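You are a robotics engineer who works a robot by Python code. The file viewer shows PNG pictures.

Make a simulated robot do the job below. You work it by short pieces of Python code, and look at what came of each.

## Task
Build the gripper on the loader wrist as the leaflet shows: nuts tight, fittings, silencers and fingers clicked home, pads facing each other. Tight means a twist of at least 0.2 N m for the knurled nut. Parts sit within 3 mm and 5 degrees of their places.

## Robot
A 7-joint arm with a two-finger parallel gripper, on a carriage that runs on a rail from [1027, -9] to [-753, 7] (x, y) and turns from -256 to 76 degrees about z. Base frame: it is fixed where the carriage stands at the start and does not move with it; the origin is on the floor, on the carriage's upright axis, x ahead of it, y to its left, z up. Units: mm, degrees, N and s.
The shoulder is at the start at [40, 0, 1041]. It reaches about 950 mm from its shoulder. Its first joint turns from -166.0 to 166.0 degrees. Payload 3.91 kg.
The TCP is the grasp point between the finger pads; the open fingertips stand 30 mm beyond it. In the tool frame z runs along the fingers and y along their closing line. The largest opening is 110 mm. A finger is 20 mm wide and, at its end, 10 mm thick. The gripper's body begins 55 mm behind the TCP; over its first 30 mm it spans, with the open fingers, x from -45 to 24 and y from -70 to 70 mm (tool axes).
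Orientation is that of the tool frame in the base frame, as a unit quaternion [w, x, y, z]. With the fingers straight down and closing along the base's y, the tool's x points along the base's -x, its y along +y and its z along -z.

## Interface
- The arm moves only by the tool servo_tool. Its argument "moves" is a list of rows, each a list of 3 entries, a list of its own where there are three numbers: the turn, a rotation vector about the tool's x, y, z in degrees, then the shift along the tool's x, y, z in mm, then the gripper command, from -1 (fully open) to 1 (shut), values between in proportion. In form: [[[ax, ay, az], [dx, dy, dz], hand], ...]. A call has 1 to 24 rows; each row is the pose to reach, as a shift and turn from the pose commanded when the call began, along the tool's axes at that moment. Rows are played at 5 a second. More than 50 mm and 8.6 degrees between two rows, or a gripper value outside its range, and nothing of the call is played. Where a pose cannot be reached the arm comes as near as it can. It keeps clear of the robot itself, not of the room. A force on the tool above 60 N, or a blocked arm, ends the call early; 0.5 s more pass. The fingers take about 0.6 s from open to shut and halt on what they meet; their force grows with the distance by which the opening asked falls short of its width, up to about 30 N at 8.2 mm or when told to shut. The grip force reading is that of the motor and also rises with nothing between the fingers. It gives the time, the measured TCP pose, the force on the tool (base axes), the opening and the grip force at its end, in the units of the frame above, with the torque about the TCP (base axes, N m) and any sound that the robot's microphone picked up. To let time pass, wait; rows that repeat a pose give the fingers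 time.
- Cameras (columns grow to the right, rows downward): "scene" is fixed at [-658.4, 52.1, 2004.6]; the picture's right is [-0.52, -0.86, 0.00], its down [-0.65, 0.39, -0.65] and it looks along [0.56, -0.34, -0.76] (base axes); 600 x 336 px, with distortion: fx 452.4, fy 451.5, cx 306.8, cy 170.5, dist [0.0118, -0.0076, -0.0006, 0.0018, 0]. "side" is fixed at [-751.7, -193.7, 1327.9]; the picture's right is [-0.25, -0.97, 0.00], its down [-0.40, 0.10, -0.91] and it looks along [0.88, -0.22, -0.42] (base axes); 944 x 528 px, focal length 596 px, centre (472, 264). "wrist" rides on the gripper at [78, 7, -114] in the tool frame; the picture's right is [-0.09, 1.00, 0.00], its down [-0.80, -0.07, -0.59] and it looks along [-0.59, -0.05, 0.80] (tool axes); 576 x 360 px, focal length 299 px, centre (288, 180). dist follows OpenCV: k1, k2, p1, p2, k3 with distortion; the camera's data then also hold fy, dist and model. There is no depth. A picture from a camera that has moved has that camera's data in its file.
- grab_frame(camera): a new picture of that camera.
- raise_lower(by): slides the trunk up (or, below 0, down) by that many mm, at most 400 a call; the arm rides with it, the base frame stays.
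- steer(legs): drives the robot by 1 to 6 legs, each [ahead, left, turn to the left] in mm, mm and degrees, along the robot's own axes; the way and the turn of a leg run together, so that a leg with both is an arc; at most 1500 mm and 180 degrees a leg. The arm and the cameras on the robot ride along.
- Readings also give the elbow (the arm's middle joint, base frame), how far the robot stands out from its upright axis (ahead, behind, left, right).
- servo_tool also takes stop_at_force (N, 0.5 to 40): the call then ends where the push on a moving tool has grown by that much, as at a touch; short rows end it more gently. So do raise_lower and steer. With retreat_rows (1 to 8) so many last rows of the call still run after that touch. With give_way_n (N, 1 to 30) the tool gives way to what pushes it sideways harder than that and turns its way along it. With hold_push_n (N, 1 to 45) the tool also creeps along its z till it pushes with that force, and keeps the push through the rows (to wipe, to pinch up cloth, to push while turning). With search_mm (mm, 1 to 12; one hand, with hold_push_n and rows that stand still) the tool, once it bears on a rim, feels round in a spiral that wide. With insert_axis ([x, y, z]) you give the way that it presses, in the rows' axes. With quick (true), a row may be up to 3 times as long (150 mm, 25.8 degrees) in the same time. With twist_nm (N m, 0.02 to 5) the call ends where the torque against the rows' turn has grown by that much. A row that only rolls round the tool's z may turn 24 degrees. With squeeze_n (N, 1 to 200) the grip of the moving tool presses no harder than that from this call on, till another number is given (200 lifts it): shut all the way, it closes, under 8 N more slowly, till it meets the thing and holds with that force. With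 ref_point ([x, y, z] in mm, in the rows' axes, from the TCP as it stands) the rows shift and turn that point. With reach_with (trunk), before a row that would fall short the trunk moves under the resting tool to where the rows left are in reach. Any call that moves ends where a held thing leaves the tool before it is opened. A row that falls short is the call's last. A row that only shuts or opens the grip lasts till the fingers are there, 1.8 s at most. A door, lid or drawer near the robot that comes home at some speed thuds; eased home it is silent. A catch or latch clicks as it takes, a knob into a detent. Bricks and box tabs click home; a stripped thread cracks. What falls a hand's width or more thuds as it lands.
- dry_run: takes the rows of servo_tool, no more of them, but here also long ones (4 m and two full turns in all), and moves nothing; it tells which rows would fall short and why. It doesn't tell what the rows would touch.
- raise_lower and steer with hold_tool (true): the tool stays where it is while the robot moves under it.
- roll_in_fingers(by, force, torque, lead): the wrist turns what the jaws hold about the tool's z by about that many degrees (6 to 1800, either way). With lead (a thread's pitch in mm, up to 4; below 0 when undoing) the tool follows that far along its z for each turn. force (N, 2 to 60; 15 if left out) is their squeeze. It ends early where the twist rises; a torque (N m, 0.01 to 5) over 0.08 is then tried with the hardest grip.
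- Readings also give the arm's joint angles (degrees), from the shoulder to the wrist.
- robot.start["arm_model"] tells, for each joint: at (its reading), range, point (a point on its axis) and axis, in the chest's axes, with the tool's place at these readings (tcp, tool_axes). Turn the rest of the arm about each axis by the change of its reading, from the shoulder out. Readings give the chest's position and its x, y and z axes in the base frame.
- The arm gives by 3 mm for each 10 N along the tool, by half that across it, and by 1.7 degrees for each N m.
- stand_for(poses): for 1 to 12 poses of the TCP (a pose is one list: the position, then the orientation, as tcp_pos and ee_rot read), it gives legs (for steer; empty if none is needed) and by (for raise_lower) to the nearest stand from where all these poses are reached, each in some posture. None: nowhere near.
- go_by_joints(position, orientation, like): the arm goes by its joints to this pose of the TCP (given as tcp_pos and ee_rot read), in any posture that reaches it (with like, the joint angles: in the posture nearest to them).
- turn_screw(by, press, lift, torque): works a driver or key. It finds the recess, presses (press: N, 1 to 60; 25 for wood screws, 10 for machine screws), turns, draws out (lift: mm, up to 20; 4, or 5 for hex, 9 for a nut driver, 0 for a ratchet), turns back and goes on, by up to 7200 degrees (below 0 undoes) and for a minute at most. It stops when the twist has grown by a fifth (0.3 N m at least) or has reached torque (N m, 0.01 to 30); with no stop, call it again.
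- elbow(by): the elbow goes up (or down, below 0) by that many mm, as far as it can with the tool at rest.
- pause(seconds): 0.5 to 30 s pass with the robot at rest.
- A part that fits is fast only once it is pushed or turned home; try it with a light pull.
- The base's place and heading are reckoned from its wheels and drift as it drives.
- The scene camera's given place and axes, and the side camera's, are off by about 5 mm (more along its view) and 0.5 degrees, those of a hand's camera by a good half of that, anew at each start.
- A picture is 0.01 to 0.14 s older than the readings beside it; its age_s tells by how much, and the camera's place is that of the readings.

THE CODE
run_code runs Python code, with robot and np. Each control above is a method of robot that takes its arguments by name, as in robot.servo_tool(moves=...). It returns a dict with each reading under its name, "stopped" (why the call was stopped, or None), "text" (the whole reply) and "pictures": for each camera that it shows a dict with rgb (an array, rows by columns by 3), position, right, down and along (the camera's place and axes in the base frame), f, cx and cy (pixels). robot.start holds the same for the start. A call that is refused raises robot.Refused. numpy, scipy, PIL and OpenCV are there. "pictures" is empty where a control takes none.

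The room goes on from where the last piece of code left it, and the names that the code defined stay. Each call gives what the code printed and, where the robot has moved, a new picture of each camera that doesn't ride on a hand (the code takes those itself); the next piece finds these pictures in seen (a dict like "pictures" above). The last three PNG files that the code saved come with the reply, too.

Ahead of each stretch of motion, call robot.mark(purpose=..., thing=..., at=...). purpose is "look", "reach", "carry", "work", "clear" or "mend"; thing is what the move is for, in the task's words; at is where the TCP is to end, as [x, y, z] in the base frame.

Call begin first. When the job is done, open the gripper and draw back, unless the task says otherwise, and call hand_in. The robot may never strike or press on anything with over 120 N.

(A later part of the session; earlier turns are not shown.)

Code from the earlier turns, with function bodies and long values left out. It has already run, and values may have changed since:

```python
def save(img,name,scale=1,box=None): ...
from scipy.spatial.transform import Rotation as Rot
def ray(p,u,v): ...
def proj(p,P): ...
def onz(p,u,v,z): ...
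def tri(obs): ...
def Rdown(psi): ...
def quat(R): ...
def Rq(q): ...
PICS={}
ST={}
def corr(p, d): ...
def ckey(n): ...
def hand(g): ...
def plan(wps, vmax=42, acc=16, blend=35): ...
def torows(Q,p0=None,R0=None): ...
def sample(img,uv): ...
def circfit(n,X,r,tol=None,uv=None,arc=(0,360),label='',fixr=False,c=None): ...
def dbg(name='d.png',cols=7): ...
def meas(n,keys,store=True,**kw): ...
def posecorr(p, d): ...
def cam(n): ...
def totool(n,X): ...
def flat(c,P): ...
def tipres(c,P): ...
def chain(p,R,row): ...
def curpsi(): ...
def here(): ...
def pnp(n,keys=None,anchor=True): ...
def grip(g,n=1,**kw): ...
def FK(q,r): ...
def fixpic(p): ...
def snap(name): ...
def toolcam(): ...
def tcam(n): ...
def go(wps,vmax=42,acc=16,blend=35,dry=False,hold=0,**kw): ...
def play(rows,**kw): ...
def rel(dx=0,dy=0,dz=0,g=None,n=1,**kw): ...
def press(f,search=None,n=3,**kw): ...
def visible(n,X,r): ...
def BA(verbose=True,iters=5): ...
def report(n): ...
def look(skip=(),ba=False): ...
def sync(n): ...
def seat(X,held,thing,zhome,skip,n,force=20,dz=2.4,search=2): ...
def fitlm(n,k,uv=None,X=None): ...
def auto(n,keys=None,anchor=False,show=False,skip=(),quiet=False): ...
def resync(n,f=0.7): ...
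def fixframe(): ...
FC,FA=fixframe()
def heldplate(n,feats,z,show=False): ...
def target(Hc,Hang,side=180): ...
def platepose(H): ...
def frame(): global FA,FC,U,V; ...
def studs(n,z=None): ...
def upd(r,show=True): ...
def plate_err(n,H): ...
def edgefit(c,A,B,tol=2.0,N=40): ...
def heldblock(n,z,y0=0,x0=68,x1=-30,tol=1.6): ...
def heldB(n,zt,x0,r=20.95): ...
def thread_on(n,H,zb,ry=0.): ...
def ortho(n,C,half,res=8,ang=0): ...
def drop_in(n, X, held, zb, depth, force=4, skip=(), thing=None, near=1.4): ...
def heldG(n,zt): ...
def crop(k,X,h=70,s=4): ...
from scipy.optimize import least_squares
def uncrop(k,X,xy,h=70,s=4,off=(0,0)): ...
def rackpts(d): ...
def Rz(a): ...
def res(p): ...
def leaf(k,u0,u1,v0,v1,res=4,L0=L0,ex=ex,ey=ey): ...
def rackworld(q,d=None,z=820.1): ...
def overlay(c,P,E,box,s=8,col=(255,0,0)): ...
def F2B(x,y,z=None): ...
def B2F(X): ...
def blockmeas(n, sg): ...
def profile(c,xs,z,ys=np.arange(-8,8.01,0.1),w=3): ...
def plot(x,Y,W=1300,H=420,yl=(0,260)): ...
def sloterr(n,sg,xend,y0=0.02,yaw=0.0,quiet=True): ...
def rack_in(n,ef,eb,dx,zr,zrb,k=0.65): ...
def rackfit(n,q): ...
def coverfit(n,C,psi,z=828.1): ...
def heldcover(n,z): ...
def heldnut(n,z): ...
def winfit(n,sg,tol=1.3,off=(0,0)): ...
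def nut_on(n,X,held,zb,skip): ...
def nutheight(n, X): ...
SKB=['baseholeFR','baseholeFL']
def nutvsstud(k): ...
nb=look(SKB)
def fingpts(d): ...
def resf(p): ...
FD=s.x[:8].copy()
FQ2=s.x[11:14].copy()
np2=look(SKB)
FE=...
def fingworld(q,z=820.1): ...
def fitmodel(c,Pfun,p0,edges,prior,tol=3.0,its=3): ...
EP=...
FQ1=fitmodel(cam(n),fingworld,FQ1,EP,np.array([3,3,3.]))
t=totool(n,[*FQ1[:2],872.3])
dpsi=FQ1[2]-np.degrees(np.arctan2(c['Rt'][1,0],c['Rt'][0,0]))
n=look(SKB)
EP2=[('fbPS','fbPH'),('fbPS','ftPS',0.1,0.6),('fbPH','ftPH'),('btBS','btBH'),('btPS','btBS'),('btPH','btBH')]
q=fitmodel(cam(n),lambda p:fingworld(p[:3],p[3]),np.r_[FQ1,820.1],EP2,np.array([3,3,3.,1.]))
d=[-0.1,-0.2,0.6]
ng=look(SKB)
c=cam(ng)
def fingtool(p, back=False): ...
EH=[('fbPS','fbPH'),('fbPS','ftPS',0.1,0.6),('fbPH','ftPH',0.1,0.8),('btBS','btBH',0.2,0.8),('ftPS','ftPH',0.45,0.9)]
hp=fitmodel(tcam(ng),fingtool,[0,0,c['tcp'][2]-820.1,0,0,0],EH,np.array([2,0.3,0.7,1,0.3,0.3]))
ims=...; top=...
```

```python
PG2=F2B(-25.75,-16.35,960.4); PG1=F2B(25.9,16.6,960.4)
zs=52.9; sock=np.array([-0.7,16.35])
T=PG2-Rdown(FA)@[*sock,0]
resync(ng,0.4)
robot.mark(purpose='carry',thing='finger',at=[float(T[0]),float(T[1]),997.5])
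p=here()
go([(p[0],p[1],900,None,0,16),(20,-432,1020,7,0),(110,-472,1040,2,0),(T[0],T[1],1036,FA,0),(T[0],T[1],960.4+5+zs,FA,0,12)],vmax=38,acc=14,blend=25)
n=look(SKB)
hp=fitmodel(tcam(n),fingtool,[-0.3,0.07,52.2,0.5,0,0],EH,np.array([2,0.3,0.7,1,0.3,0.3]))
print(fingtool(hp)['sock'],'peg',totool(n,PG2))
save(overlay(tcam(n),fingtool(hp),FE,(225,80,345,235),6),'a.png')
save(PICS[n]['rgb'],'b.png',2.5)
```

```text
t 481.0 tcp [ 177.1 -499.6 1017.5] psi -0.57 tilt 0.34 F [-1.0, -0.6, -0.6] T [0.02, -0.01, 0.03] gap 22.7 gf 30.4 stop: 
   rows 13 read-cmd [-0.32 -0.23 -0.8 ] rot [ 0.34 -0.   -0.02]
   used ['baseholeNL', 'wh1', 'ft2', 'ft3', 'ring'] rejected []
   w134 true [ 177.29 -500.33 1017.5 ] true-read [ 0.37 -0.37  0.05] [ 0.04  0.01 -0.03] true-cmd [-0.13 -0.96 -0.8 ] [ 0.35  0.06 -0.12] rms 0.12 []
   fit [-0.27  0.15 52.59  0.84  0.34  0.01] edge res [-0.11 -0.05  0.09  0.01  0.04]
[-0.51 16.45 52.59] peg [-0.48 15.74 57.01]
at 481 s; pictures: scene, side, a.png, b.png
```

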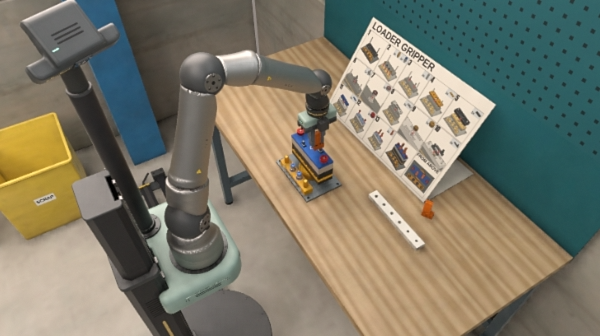

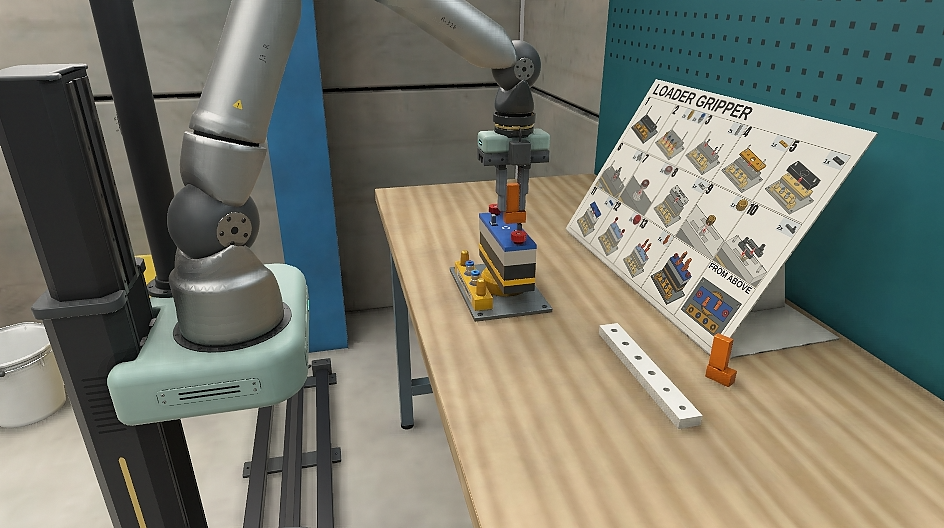

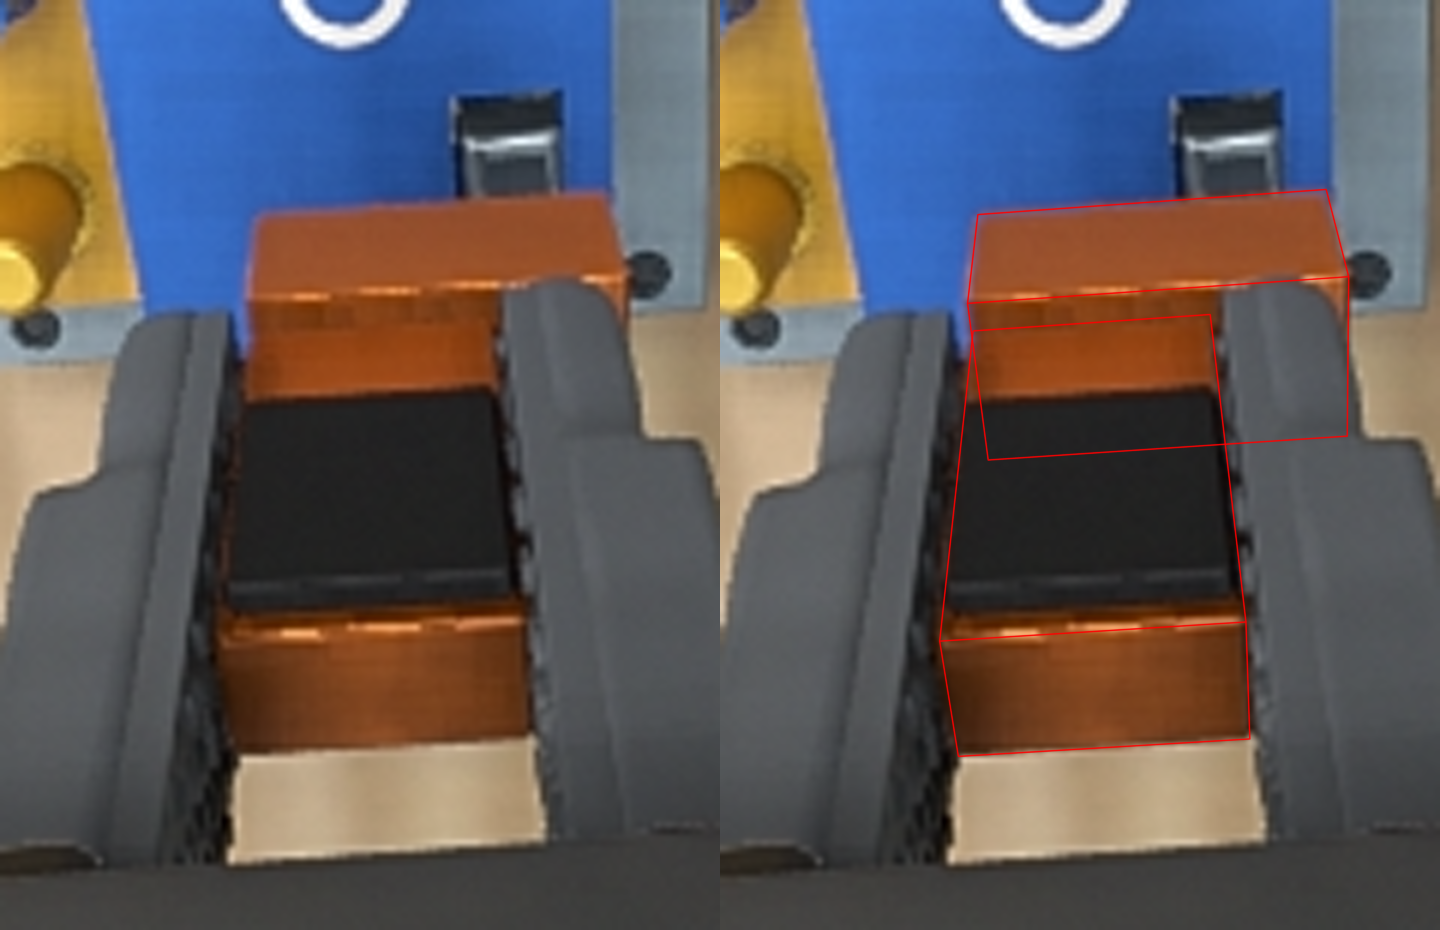

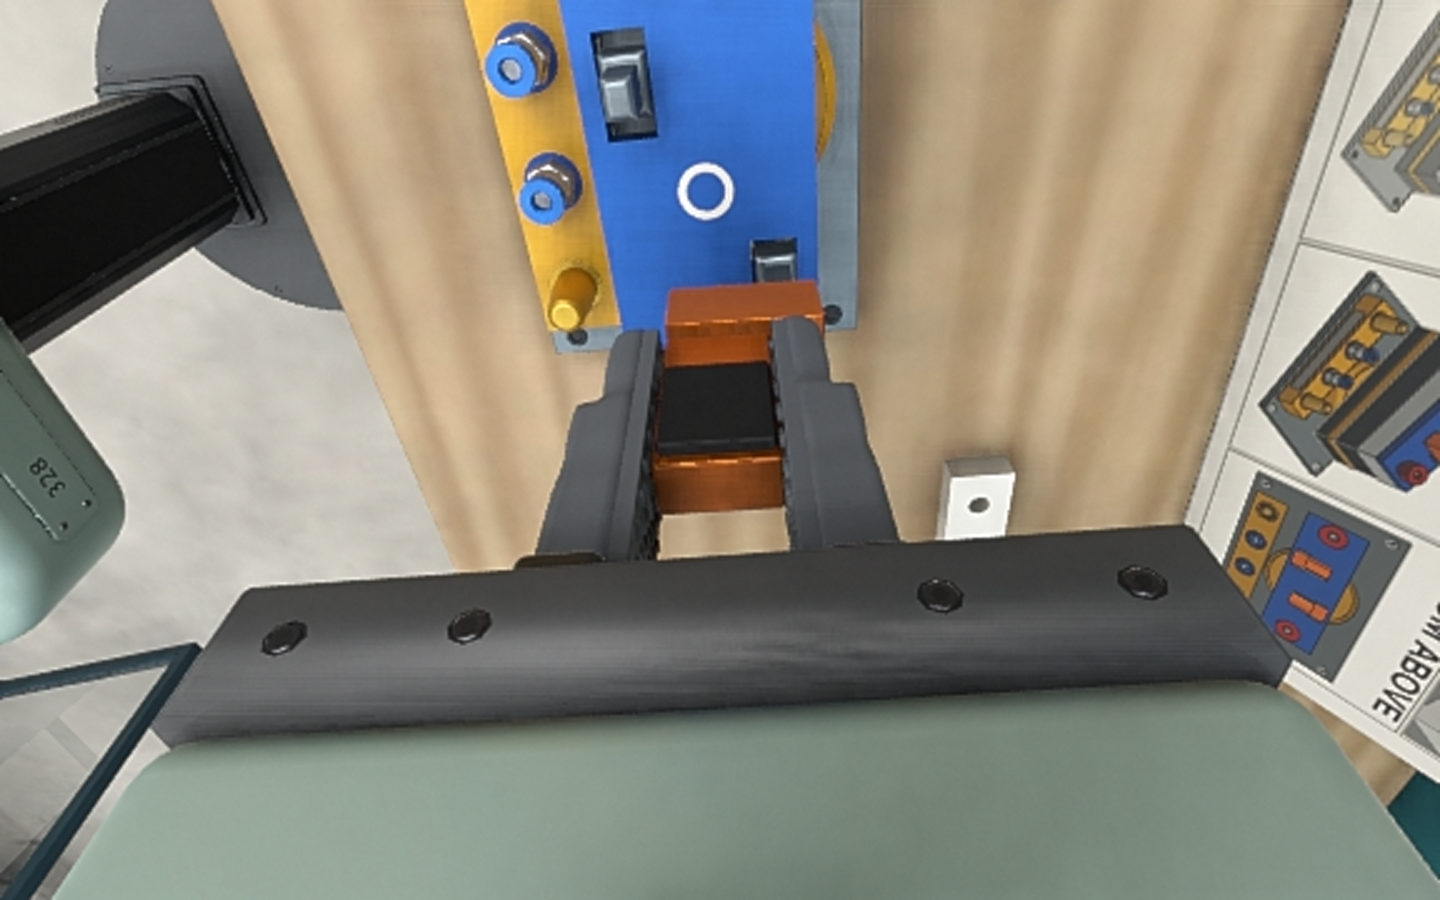

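```python
save(leaf(n,435,555,10,105,12),'a.png')
```

```text
at 481 s; pictures: a.png
```

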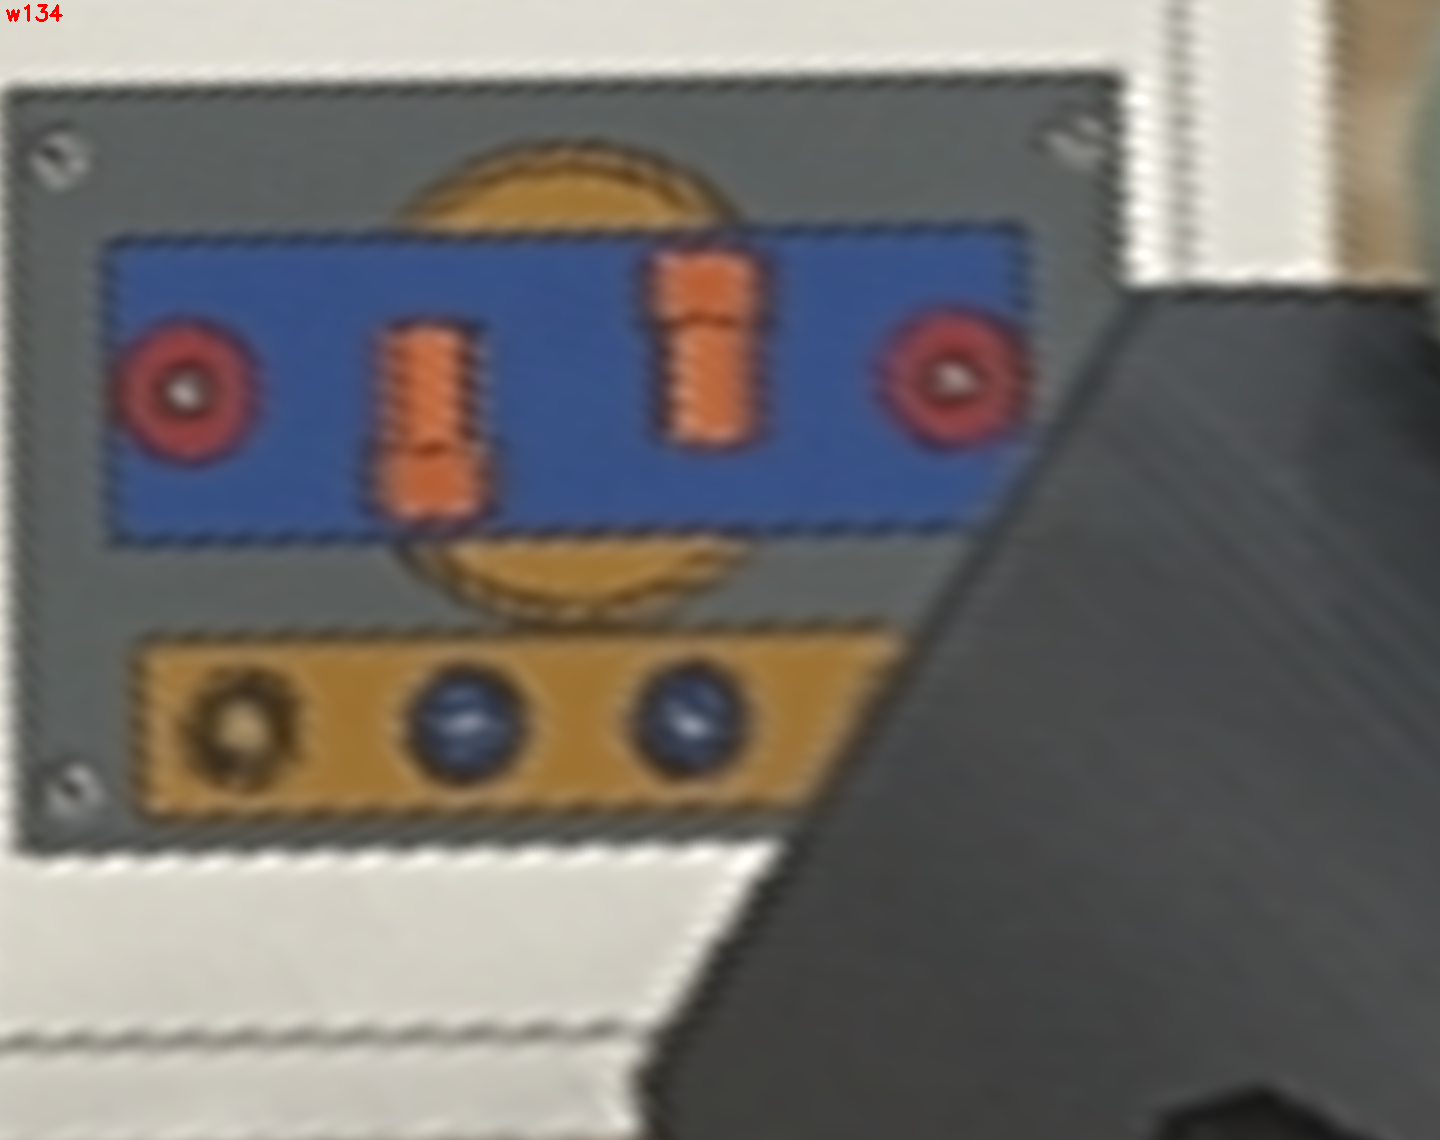

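```python
def finger_on(n,PG,hp,back,skip):
    P=fingtool(hp,back); s=P['sock']; c=cam(n)
    xw=c['Rt']@(P['R'][:,0]*(-1 if back else 1)); dyaw=np.degrees(np.arctan2(xw[1],xw[0]))-FA   # + : turn about the tool's z
    Rr=Rot.from_rotvec([0,0,np.radians(dyaw)]).as_matrix(); t=totool(n,PG); d=(t-Rr@s)[:2]; g=t[2]-s[2]; print('   dyaw',dyaw,'d',d,'gap',g)
    play([[[0,0,dyaw],[0.78*d[0],0.78*d[1],z],1] for z in (0.55*(g-1.6),g-1.6)])
    n=look(skip); t=totool(n,PG); d=(t-s)[:2]; g=t[2]-s[2]; print('   residual',d,'gap',g)
    k=0.6 if np.hypot(*d)>0.3 else 0
    zz=[0.3]+list(np.arange(1.4,g+3,1.1)); zz+=list(np.arange(zz[-1]+1.8,g+10.5,1.8)); zz+=list(np.arange(zz[-1]+1.1,g+18,1.1))
    r=play([[[0,0,0],[k*d[0],k*d[1],z],1] for z in zz[:24]],stop_at_force=4)
    n=look(skip); t=totool(n,PG); print('   off',(t-s)[:2],'depth',s[2]-t[2]); return r,n,s[2]-t[2]
r,n,dep=finger_on(n,PG2,hp,False,SKB)
hp2=fitmodel(tcam(n),fingtool,hp,EH,np.array([2,0.3,0.7,1,0.3,0.3]))
save(PICS[n]['rgb'],'a.png',6,(215,50,365,215))
```

```text
dyaw -0.9620570078454639 d [-0.24 -0.72] gap 4.4185449385379485
t 481.7 tcp [ 176.7 -497.8 1014.5] psi 0.34 tilt 0.34 F [0.0, 0.0, -1.1] T [-0.03, 0.02, -0.01] gap 22.7 gf 30.0 stop: 
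   rows 2 read-cmd [-0.54  1.   -0.98] rot [ 0.34  0.   -0.06]
   used ['baseholeNL', 'wh1', 'ft2', 'ft3', 'ring'] rejected []
   w135 true [ 176.77 -499.5  1014.54] true-read [ 0.05 -1.37  0.69] [0.03 0.02 0.12] true-cmd [-0.47 -0.7  -0.94] [ 0.38  0.06 -0.02] rms 0.06 []
   residual [0.24 0.12] gap 1.4384087427183943
t 485.2 tcp [ 177.3 -498.8  999.7] psi 0.34 tilt 0.34 F [0.1, 0.5, -1.9] T [0.03, 0.03, -0.03] gap 22.7 gf 30.1 stop: stopped in row 15: the force on the tool changed by as much as was asked; t
   | heard: snap
   rows 15 read-cmd [0.06 0.   0.  ] rot [ 0.34  0.   -0.06]
   used ['baseholeNL', 'ft2', 'ft3', 'ring'] rejected []
   w136 true [ 176.99 -499.98  998.91] true-read [ 0.31 -0.43  0.07] [ 0.13 -0.01  0.01] true-cmd [-0.24 -1.18 -0.79] [ 0.46  0.02 -0.07] rms 0.07 []
   off [-0.   -0.42] depth 14.208122908075921
   fit [-0.86  0.15 54.16  0.8   1.06  0.01] edge res [-0.08 -0.05  0.05 -0.    0.11]
at 485 s; pictures: scene, side, a.png
```

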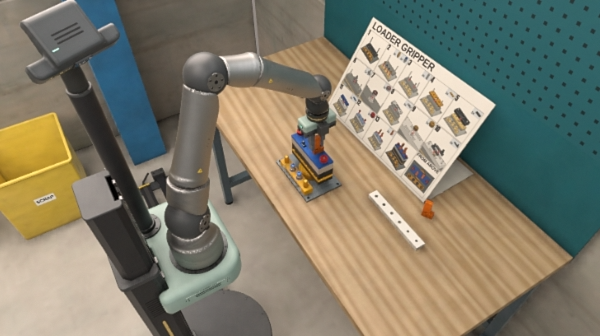

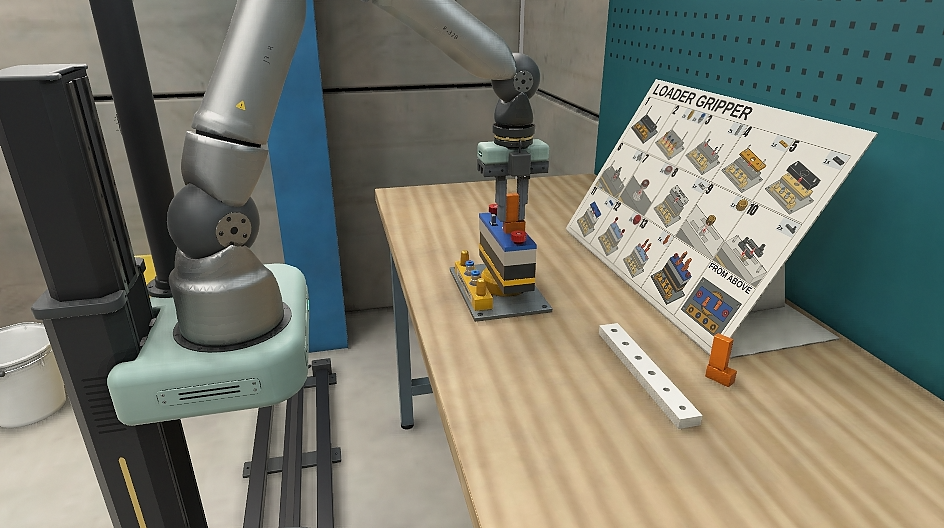

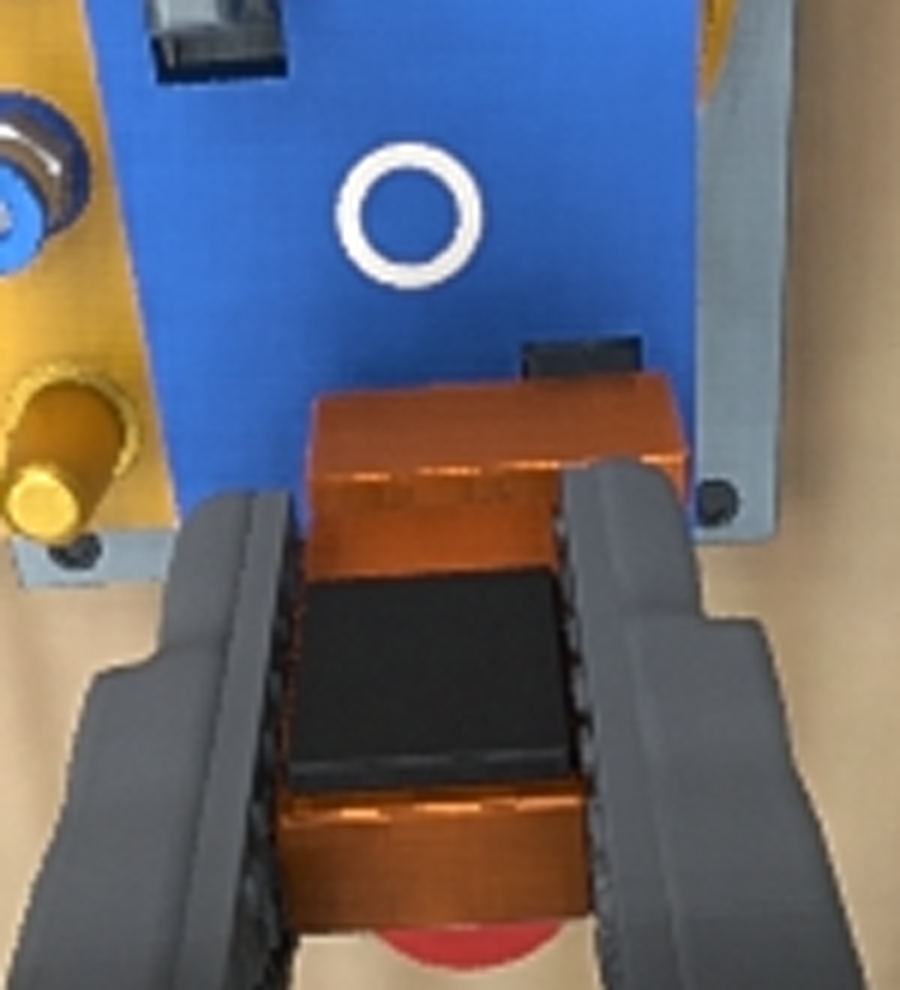

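```python
robot.mark(purpose='work',thing='finger',at=[177.,-499.8,998.])
r=press(14,n=4); print(ST['p'])
n1=look(SKB); print(cam(n1)['tcp'])
r=play([[[0,0,0],[0,0,-z],1] for z in (2.5,4.5,5.5,6.5,7.5,8.5)],stop_at_force=18)
n=look(SKB); print(cam(n)['tcp']); hp2=fitmodel(tcam(n),fingtool,hp,EH,np.array([2,0.3,0.7,1,0.3,0.3]))
```

```text
t 486.1 tcp [ 177.1 -498.6  999.3] psi 0.34 tilt 0.23 F [-0.2, 3.3, 14.1] T [-0.03, -0.09, 0.04] gap 22.7 gf 30.2 stop: 
   | mean force: [-0.47, 2.19, 11.66]
   rows 4 read-cmd [-0.03  0.5   4.23] rot [ 0.   -0.23 -0.06]
[ 177.1 -498.6  999.3]
   used ['baseholeNL', 'ft2', 'ft3', 'ring'] rejected []
   w137 true [ 176.9  -499.73  998.92] true-read [-0.01 -0.98 -0.39] [0.09 0.01 0.03] true-cmd [-0.23 -0.63  3.85] [ 0.06 -0.2  -0.06] rms 0.07 []
[ 176.9  -499.73  998.92]
t 487.5 tcp [ 176.8 -498.3  999.9] psi 0.23 tilt 0.47 F [-0.5, 0.4, -6.6] T [0.01, -0.03, 0.01] gap 22.6 gf 30.0 stop: 
   rows 6 read-cmd [-0.33  0.8  -3.67] rot [ 0.46  0.12 -0.18]
   used ['ft2', 'ft3', 'ring'] rejected [('baseholeNL', 4.68, 0.23)]
   w138 true [ 176.66 -499.33  999.36] true-read [ 0.53 -0.79  0.09] [0.08 0.04 0.04] true-cmd [-0.47 -0.24 -4.21] [ 0.48  0.17 -0.16] rms 0.04 []
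[ 176.66 -499.33  999.36]
   fit [-0.76  0.16 53.85  0.93  0.86  0.01] edge res [-0.13 -0.05  0.05  0.01  0.16]
at 488 s; pictures: scene, side
```

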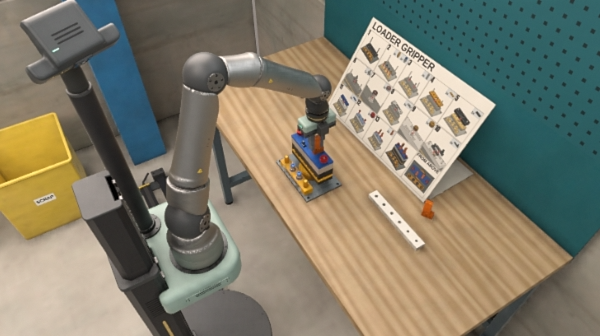

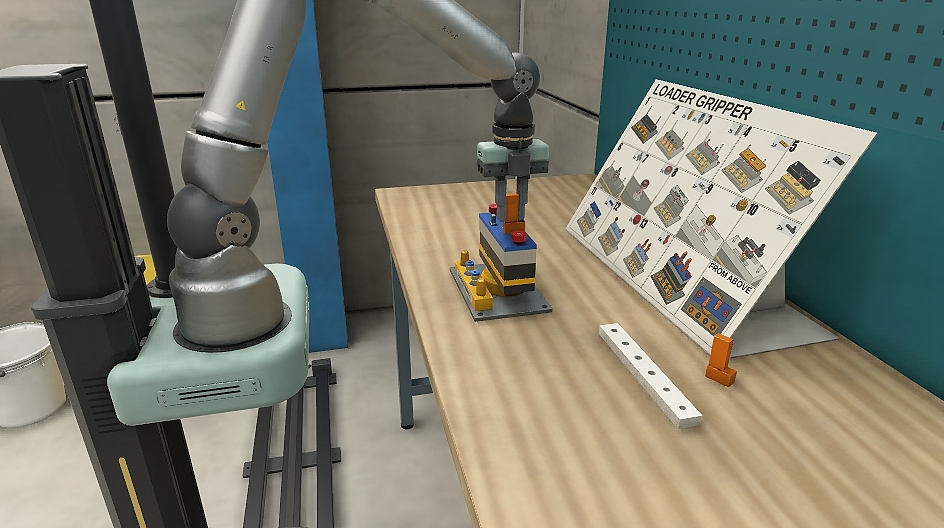

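```python
robot.mark(purpose='clear',thing='finger',at=[135.,-499.,1022.])
play([[[0,0,0],[0,0,1.5],hand(32)],[[0,0,0],[0,0,-1],hand(37)],[[0,0,0],[-2,0,-8],hand(37)]])
nf1=look(SKB); sync(nf1)
def finger_check(n,sg,back,E_):
    q=fitmodel(cam(n),lambda p:fingworld(p[:3],p[3]),[*F2B(26*sg,0)[:2],FA+(180 if sg>0 else 0),945.3],E_,np.array([3,2,3.,1.5]))
    print('   in fixture frame',B2F(np.r_[q[:2],q[3]]).round(2),'yaw',round(q[2]-FA,2)); return q
qf1=finger_check(nf1,-1,False,EP2)
save(overlay(cam(nf1),fingworld(qf1[:3],qf1[3]),FE,(225,80,345,235),6),'b.png')
psi2=FQ2[2]+180
robot.mark(purpose='reach',thing='finger',at=[float(FQ2[0]),float(FQ2[1]),872.])
go([(135,-499,1022,0.3,37,25),(FQ2[0]+35,FQ2[1]+38,1000,psi2-12,37),(FQ2[0],FQ2[1],950,psi2,37),(FQ2[0],FQ2[1],898,psi2,37,25)],blend=25)
n=look(SKB)
FEB=[('fbBS','fbBH'),('ftPS','ftPH'),('ftPS','ftBS'),('ftBS','ftBH'),('ftPH','ftBH'),('fbBS','ftBS'),('fbBH','ftBH'),('btPS','btPH'),('btBS','btBH'),('btPS','btBS'),('btPH','btBH'),('bbBS','btBS'),('bbBH','btBH'),('bbBS','bbBH')]
save(overlay(cam(n),fingworld(FQ2),FEB,(225,80,335,215),7),'a.png')
```

```text
t 488.5 tcp [ 174.1 -500.3 1007.7] psi 0.23 tilt 0.46 F [0.6, 0.9, -0.3] T [0.01, 0.0, 0.01] gap 36.7 gf 0.0 stop: 
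   rows 3 read-cmd [-1.03 -1.19 -3.87] rot [ 0.46  0.   -0.18]
   used ['ft2', 'ft3', 'ring'] rejected []
   w139 true [ 174.59 -499.61 1008.7 ] true-read [0.25 0.11 0.72] [0.15 0.04 0.  ] true-cmd [-0.54 -0.5  -2.87] [ 0.51  0.06 -0.14] rms 0.07 []
   fit [ 177.92 -497.97   -2.84  949.39] edge res [-0.02  0.28  1.2  -0.26 -0.7  -0.15]
   in fixture frame [-24.57   1.4  949.39] yaw -2.28
t 493.0 tcp [-140.5 -714.7  900.2] psi 117.64 tilt 0.36 F [-0.4, 0.0, -0.1] T [-0.02, -0.01, 0.02] gap 36.7 gf 0.1 stop: 
   rows 20 read-cmd [ 1.2  -0.18  2.2 ] rot [-0.35  0.08  0.01]
   used [] rejected [('wh1', 5.51, 0.07)]
at 493 s; pictures: scene, side, b.png, a.png
```

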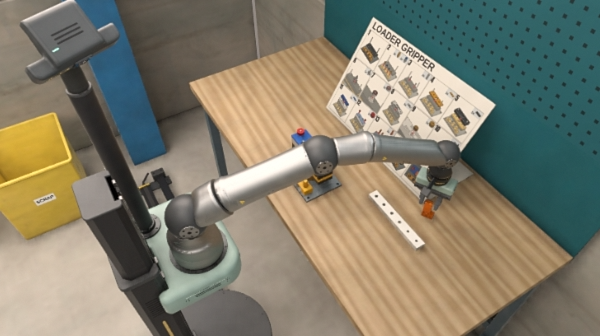

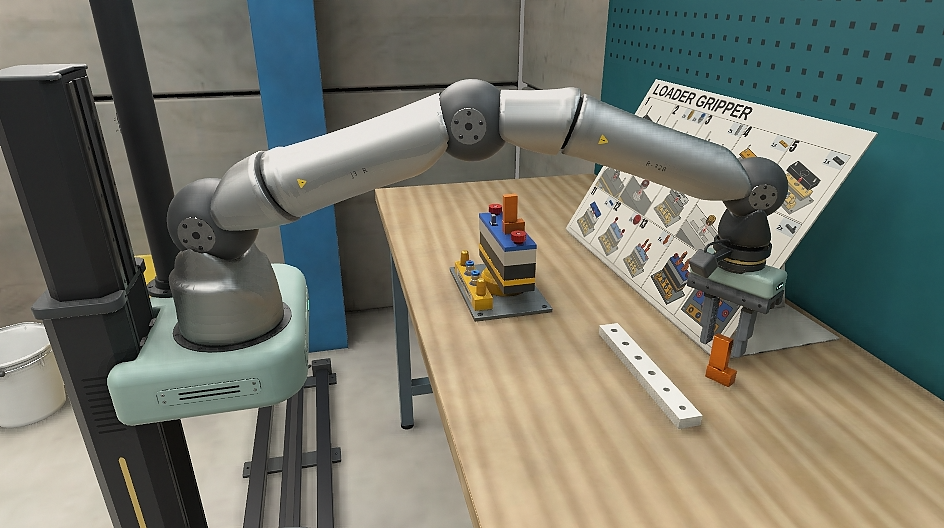

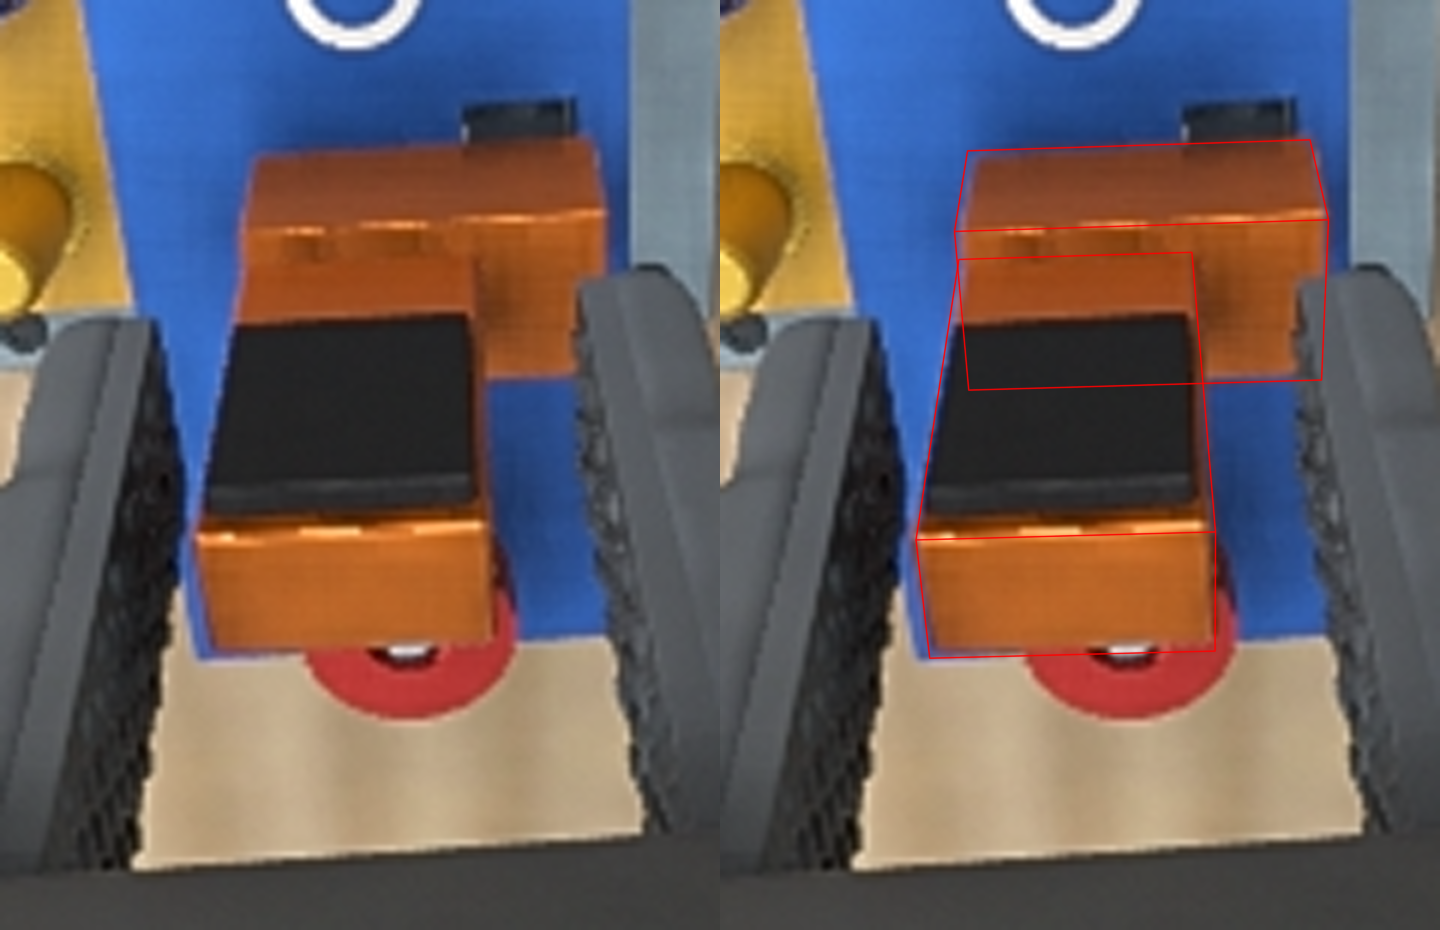

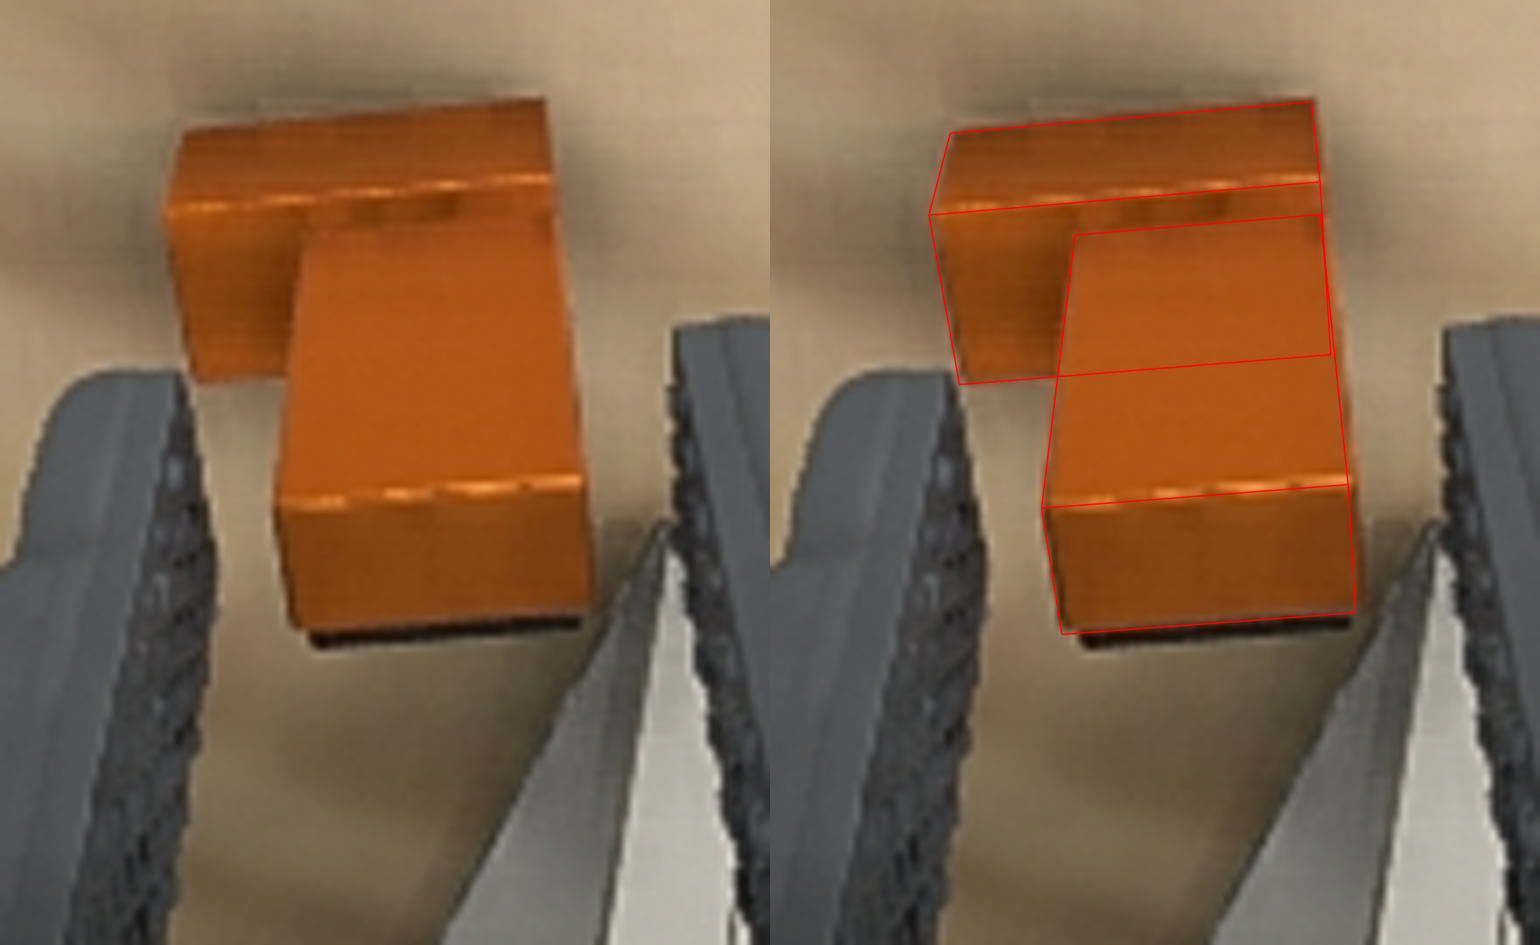

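```python
FD[6]=22.9; FD[3]=11.45; FD[7]=67.4
def fing6(p):
    R_=Rot.from_rotvec(np.radians([p[4],p[5],0])).as_matrix()@Rz(p[2]); return {k:R_@v+[p[0],p[1],p[3]] for k,v in fingpts(FD).items()}
EF=[('fbPS','fbPH'),('fbPS','ftPS'),('fbPH','ftPH'),('ftPS','ftBS',0.05,0.35),('btBS','btBH',0.6,0.95),('btPH','btBH'),('btPS','btBS',0.05,0.3),('ftPS','ftPH')]
q=fitmodel(cam(nf1),fing6,[*F2B(-25.8,0.3)[:2],FA,945.2,-1.5,0],EF,np.array([3,2,2.,1.0,3,1]),its=4)
print(B2F(np.r_[q[:2],q[3]]))
save(overlay(cam(nf1),fing6(q),FE,(225,80,345,235),6),'b.png')
EB=[('fbBS','fbBH'),('fbBS','ftBS'),('fbBH','ftBH'),('ftBS','ftPS'),('btPS','btBS'),('btPH','btBH'),('bbBH','btBH')]
q2=fitmodel(cam(n),fingworld,FQ2,EB,np.array([3,3,1.]),tol=2.2)
c=cam(n); t=totool(n,[*q2[:2],871.6]); dpsi=q2[2]+180-np.degrees(np.arctan2(c['Rt'][1,0],c['Rt'][0,0])); print(t,dpsi)
assert abs(dpsi)<2 and np.abs(t[:2]).max()<3
play([[[0,0,-dpsi*k],[0.85*t[0]*k,0.85*t[1]*k,t[2]*f],hand(g)] for k,f,g in ((0.7,0.3,36),(1,0.72,33),(1,1,31))])
n=look(SKB); EB2=[('fbBS','fbBH'),('fbBS','ftBS',0.1,0.6),('fbBH','ftBH'),('btPS','btBS'),('btPH','btBH'),('bbBH','btBH'),('btBS','btBH')]
q2=fitmodel(cam(n),lambda p:fingworld(p[:3],p[3]),np.r_[q2,820.1],EB2,np.array([3,3,1.,1.]))
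print(cam(n)['tcp'],totool(n,[*q2[:2],q2[3]+51.3]))
save(overlay(cam(n),fingworld(q2[:3],q2[3]),FEB,(215,80,335,235),6),'a.png')
```

```text
fit [ 176.03 -498.89   -0.1   945.31   -1.22   -0.69] edge res [ 0.02  0.19  0.09 -0.09 -0.   -0.07  0.1  -0.48]
[-26.44   0.47 945.31]
   fit [-141.56 -714.08  -62.43] edge res [ 0.06  0.2   0.   -0.22  0.14 -0.38  0.12]
[ 0.88  0.02 28.48] -0.11921253650561425
t 493.9 tcp [-141.  -713.3  871.1] psi 117.74 tilt 0.32 F [-0.7, 0.6, -0.2] T [0.02, 0.0, 0.01] gap 30.8 gf 0.3 stop: 
   rows 3 read-cmd [1.03 0.55 1.58] rot [-0.31 -0.08  0.22]
   used [] rejected []
   fit [-141.14 -713.37  -61.68  820.62] edge res [ 0.07  0.21 -0.25  0.18 -0.02  0.17  0.04]
[-141.06 -713.14  871.01] [-0.18 -0.18 -0.92]
at 494 s; pictures: scene, side, b.png, a.png
```

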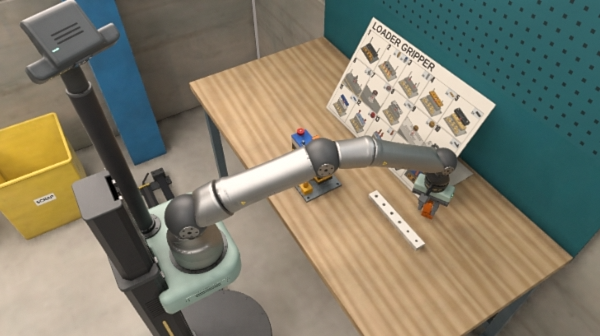

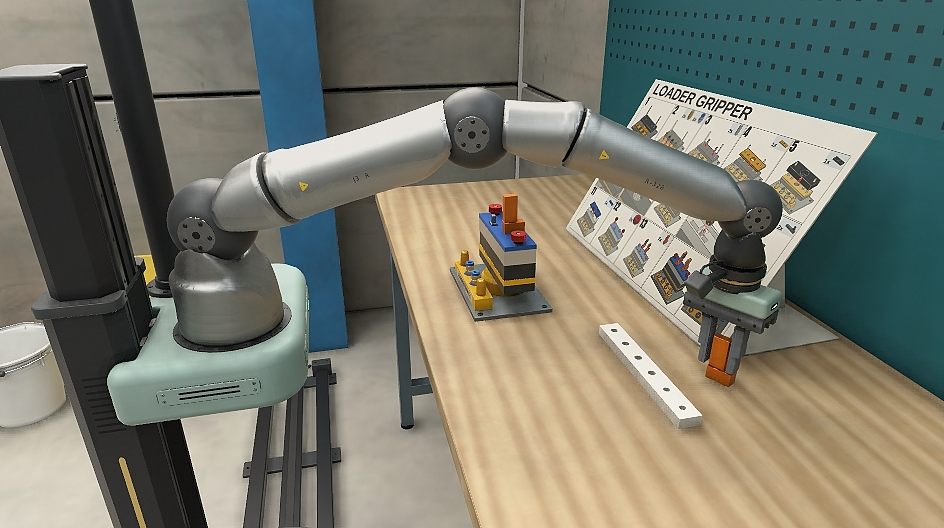

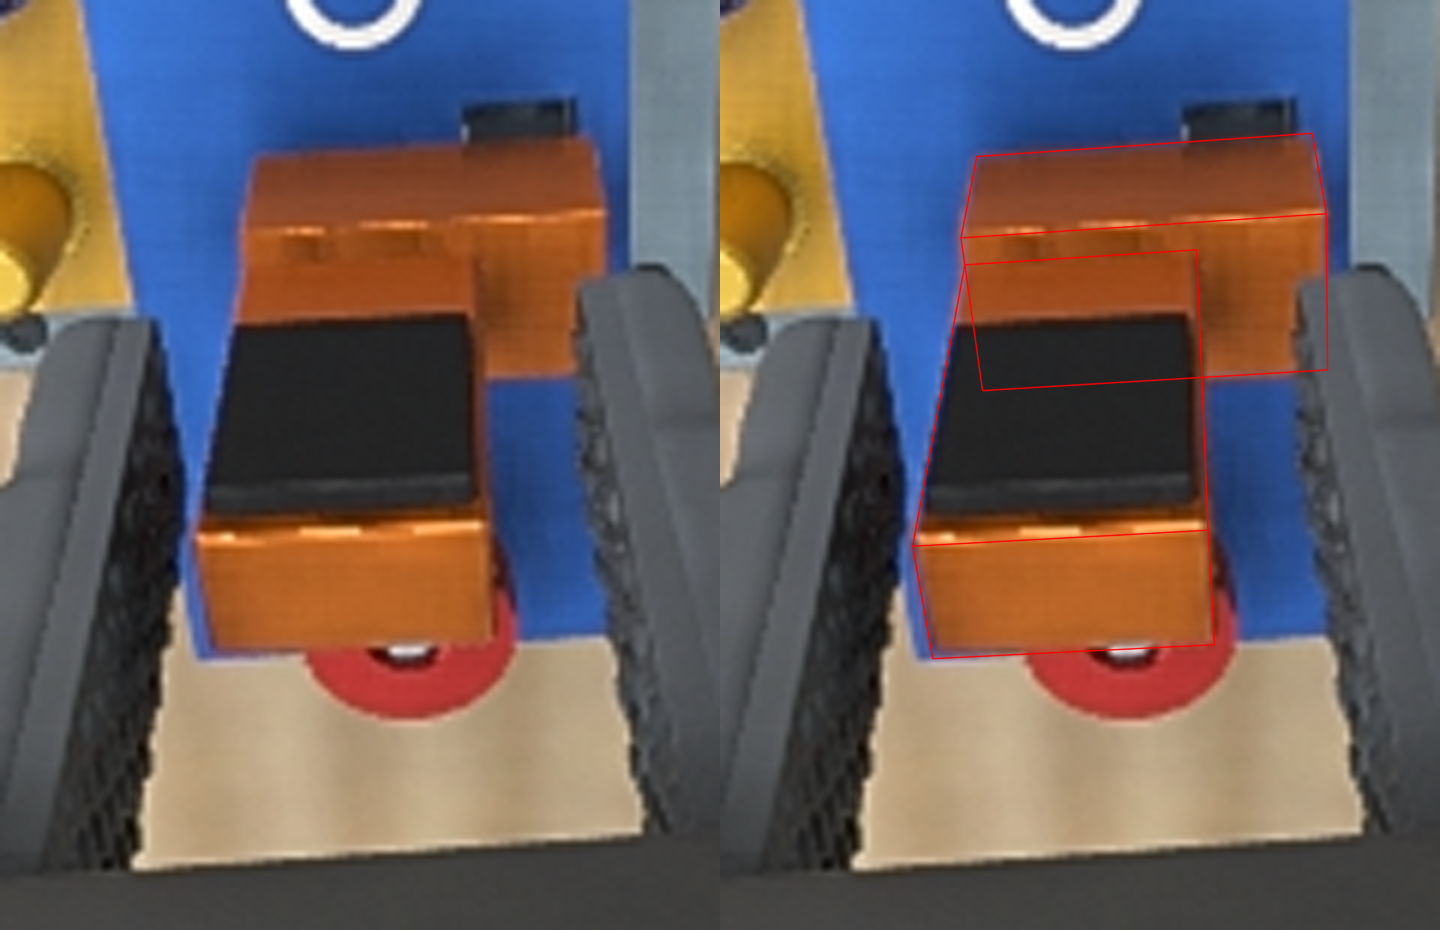

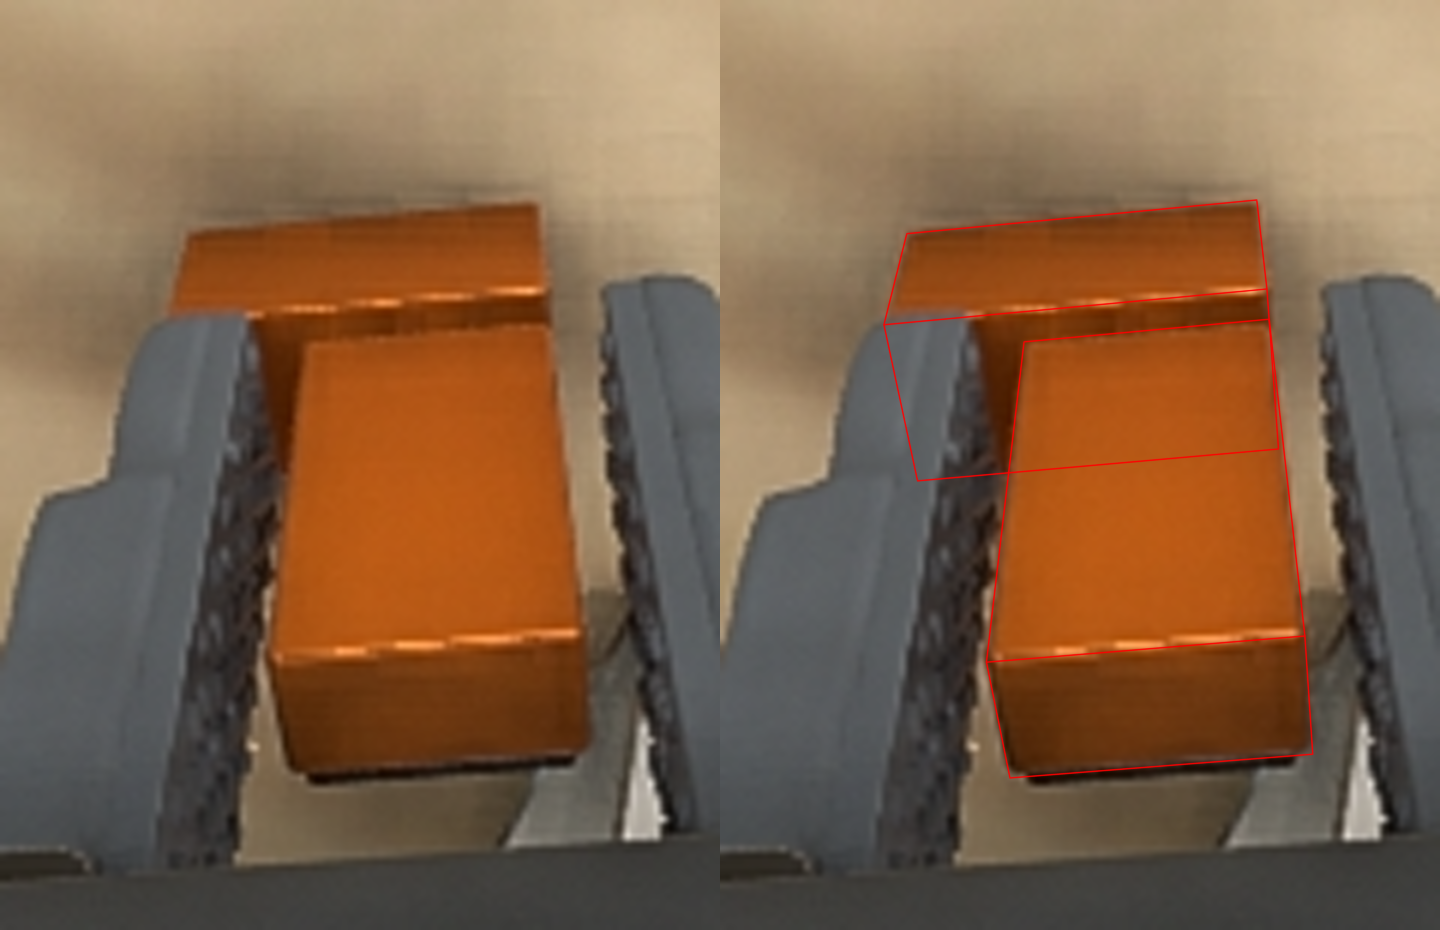

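```python
play([[[0,0,0],[0,0,0],hand(27)]]+[[[0,0,0],[0,0,0],1]]*3)
ng=look(SKB); c=cam(ng); print(c['tcp'])
assert 21<ST['r']['finger_gap']<24
EHB=[('fbBS','fbBH'),('fbBS','ftBS',0.1,0.6),('fbBH','ftBH',0.1,0.8),('btBS','btBH',0.2,0.8),('ftBS','ftBH',0.45,0.9),('btPS','btPH',0.2,0.8)]
hp=fitmodel(tcam(ng),lambda p:fingtool(p,True),[0,0,c['tcp'][2]-820.4,0,0,0],EHB,np.array([2,0.3,0.7,1,0.3,0.3]))
s=fingtool(hp,True)['sock']; print(s)
T=PG1-Rdown(FA+hp[3])@[s[0],s[1],0]; ps=FA+hp[3]; print(T,ps)
assert abs(T[0]-228.4)<2.5 and abs(T[1]+499.6)<2.5
robot.mark(purpose='carry',thing='finger',at=[float(T[0]),float(T[1]),996.])
p=here()
go([(p[0],p[1],900,None,0,16),(-95,-690,990,100,0),(195,-585,1034,10,0),(T[0],T[1]-12,1032,ps,0,22),(T[0],T[1],1027,ps,0,12),(T[0],T[1],960.4+5+s[2],ps,0,10)],vmax=38,acc=14,blend=25)
n=look(SKB)
hp=fitmodel(tcam(n),lambda p:fingtool(p,True),hp,EHB,np.array([2,0.3,0.7,1,0.3,0.3]))
print(fingtool(hp,True)['sock'],'peg',totool(n,PG1))
save(overlay(tcam(n),fingtool(hp,True),FEB,(215,80,335,235),6),'a.png')
save(PICS[n]['rgb'],'b.png',2.5)
```

```text
t 495.1 tcp [-140.9 -713.2  871. ] psi 117.74 tilt 0.32 F [0.7, 0.3, 0.1] T [0.02, 0.01, -0.02] gap 22.9 gf 30.0 stop: 
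   | mean force: [-0.03, 0.41, 0.14]
   rows 4 read-cmd [1.13 0.65 1.48] rot [-0.31 -0.08  0.22]
   used [] rejected []
[-140.96 -713.03  870.9 ]
   fit [-0.29  0.2  50.75 -0.37  0.34 -0.04] edge res [ 0.21  0.12 -0.06  0.13 -0.11 -1.63]
[ -0.4  -16.1   50.77]
[ 228.67 -499.37  960.4 ] -0.9231545265642445
t 500.2 tcp [ 228.  -499.6 1018. ] psi -1.03 tilt 0.32 F [-0.2, 0.5, -0.1] T [-0.02, -0.03, -0.01] gap 22.9 gf 29.6 stop: 
   rows 23 read-cmd [-0.67 -0.23  1.83] rot [-0.23 -0.23 -0.11]
   used ['ft2', 'ft3'] rejected [('ring', 7.51, 0.26)]
   w143 true [ 228.68 -499.89 1017.4 ] true-read [ 0.55 -0.01 -0.11] [-0.   -0.03  0.01] true-cmd [ 0.02 -0.52  1.23] [-0.26 -0.22 -0.12] rms 0.04 []
   fit [-0.43  0.31 51.33  0.02  0.5  -0.11] edge res [ 0.25  0.11 -0.12  1.25 -0.31 -0.12]
[ -0.42 -15.99  51.37] peg [ -0.68 -16.87  56.92]
at 500 s; pictures: scene, side, a.png, b.png
```

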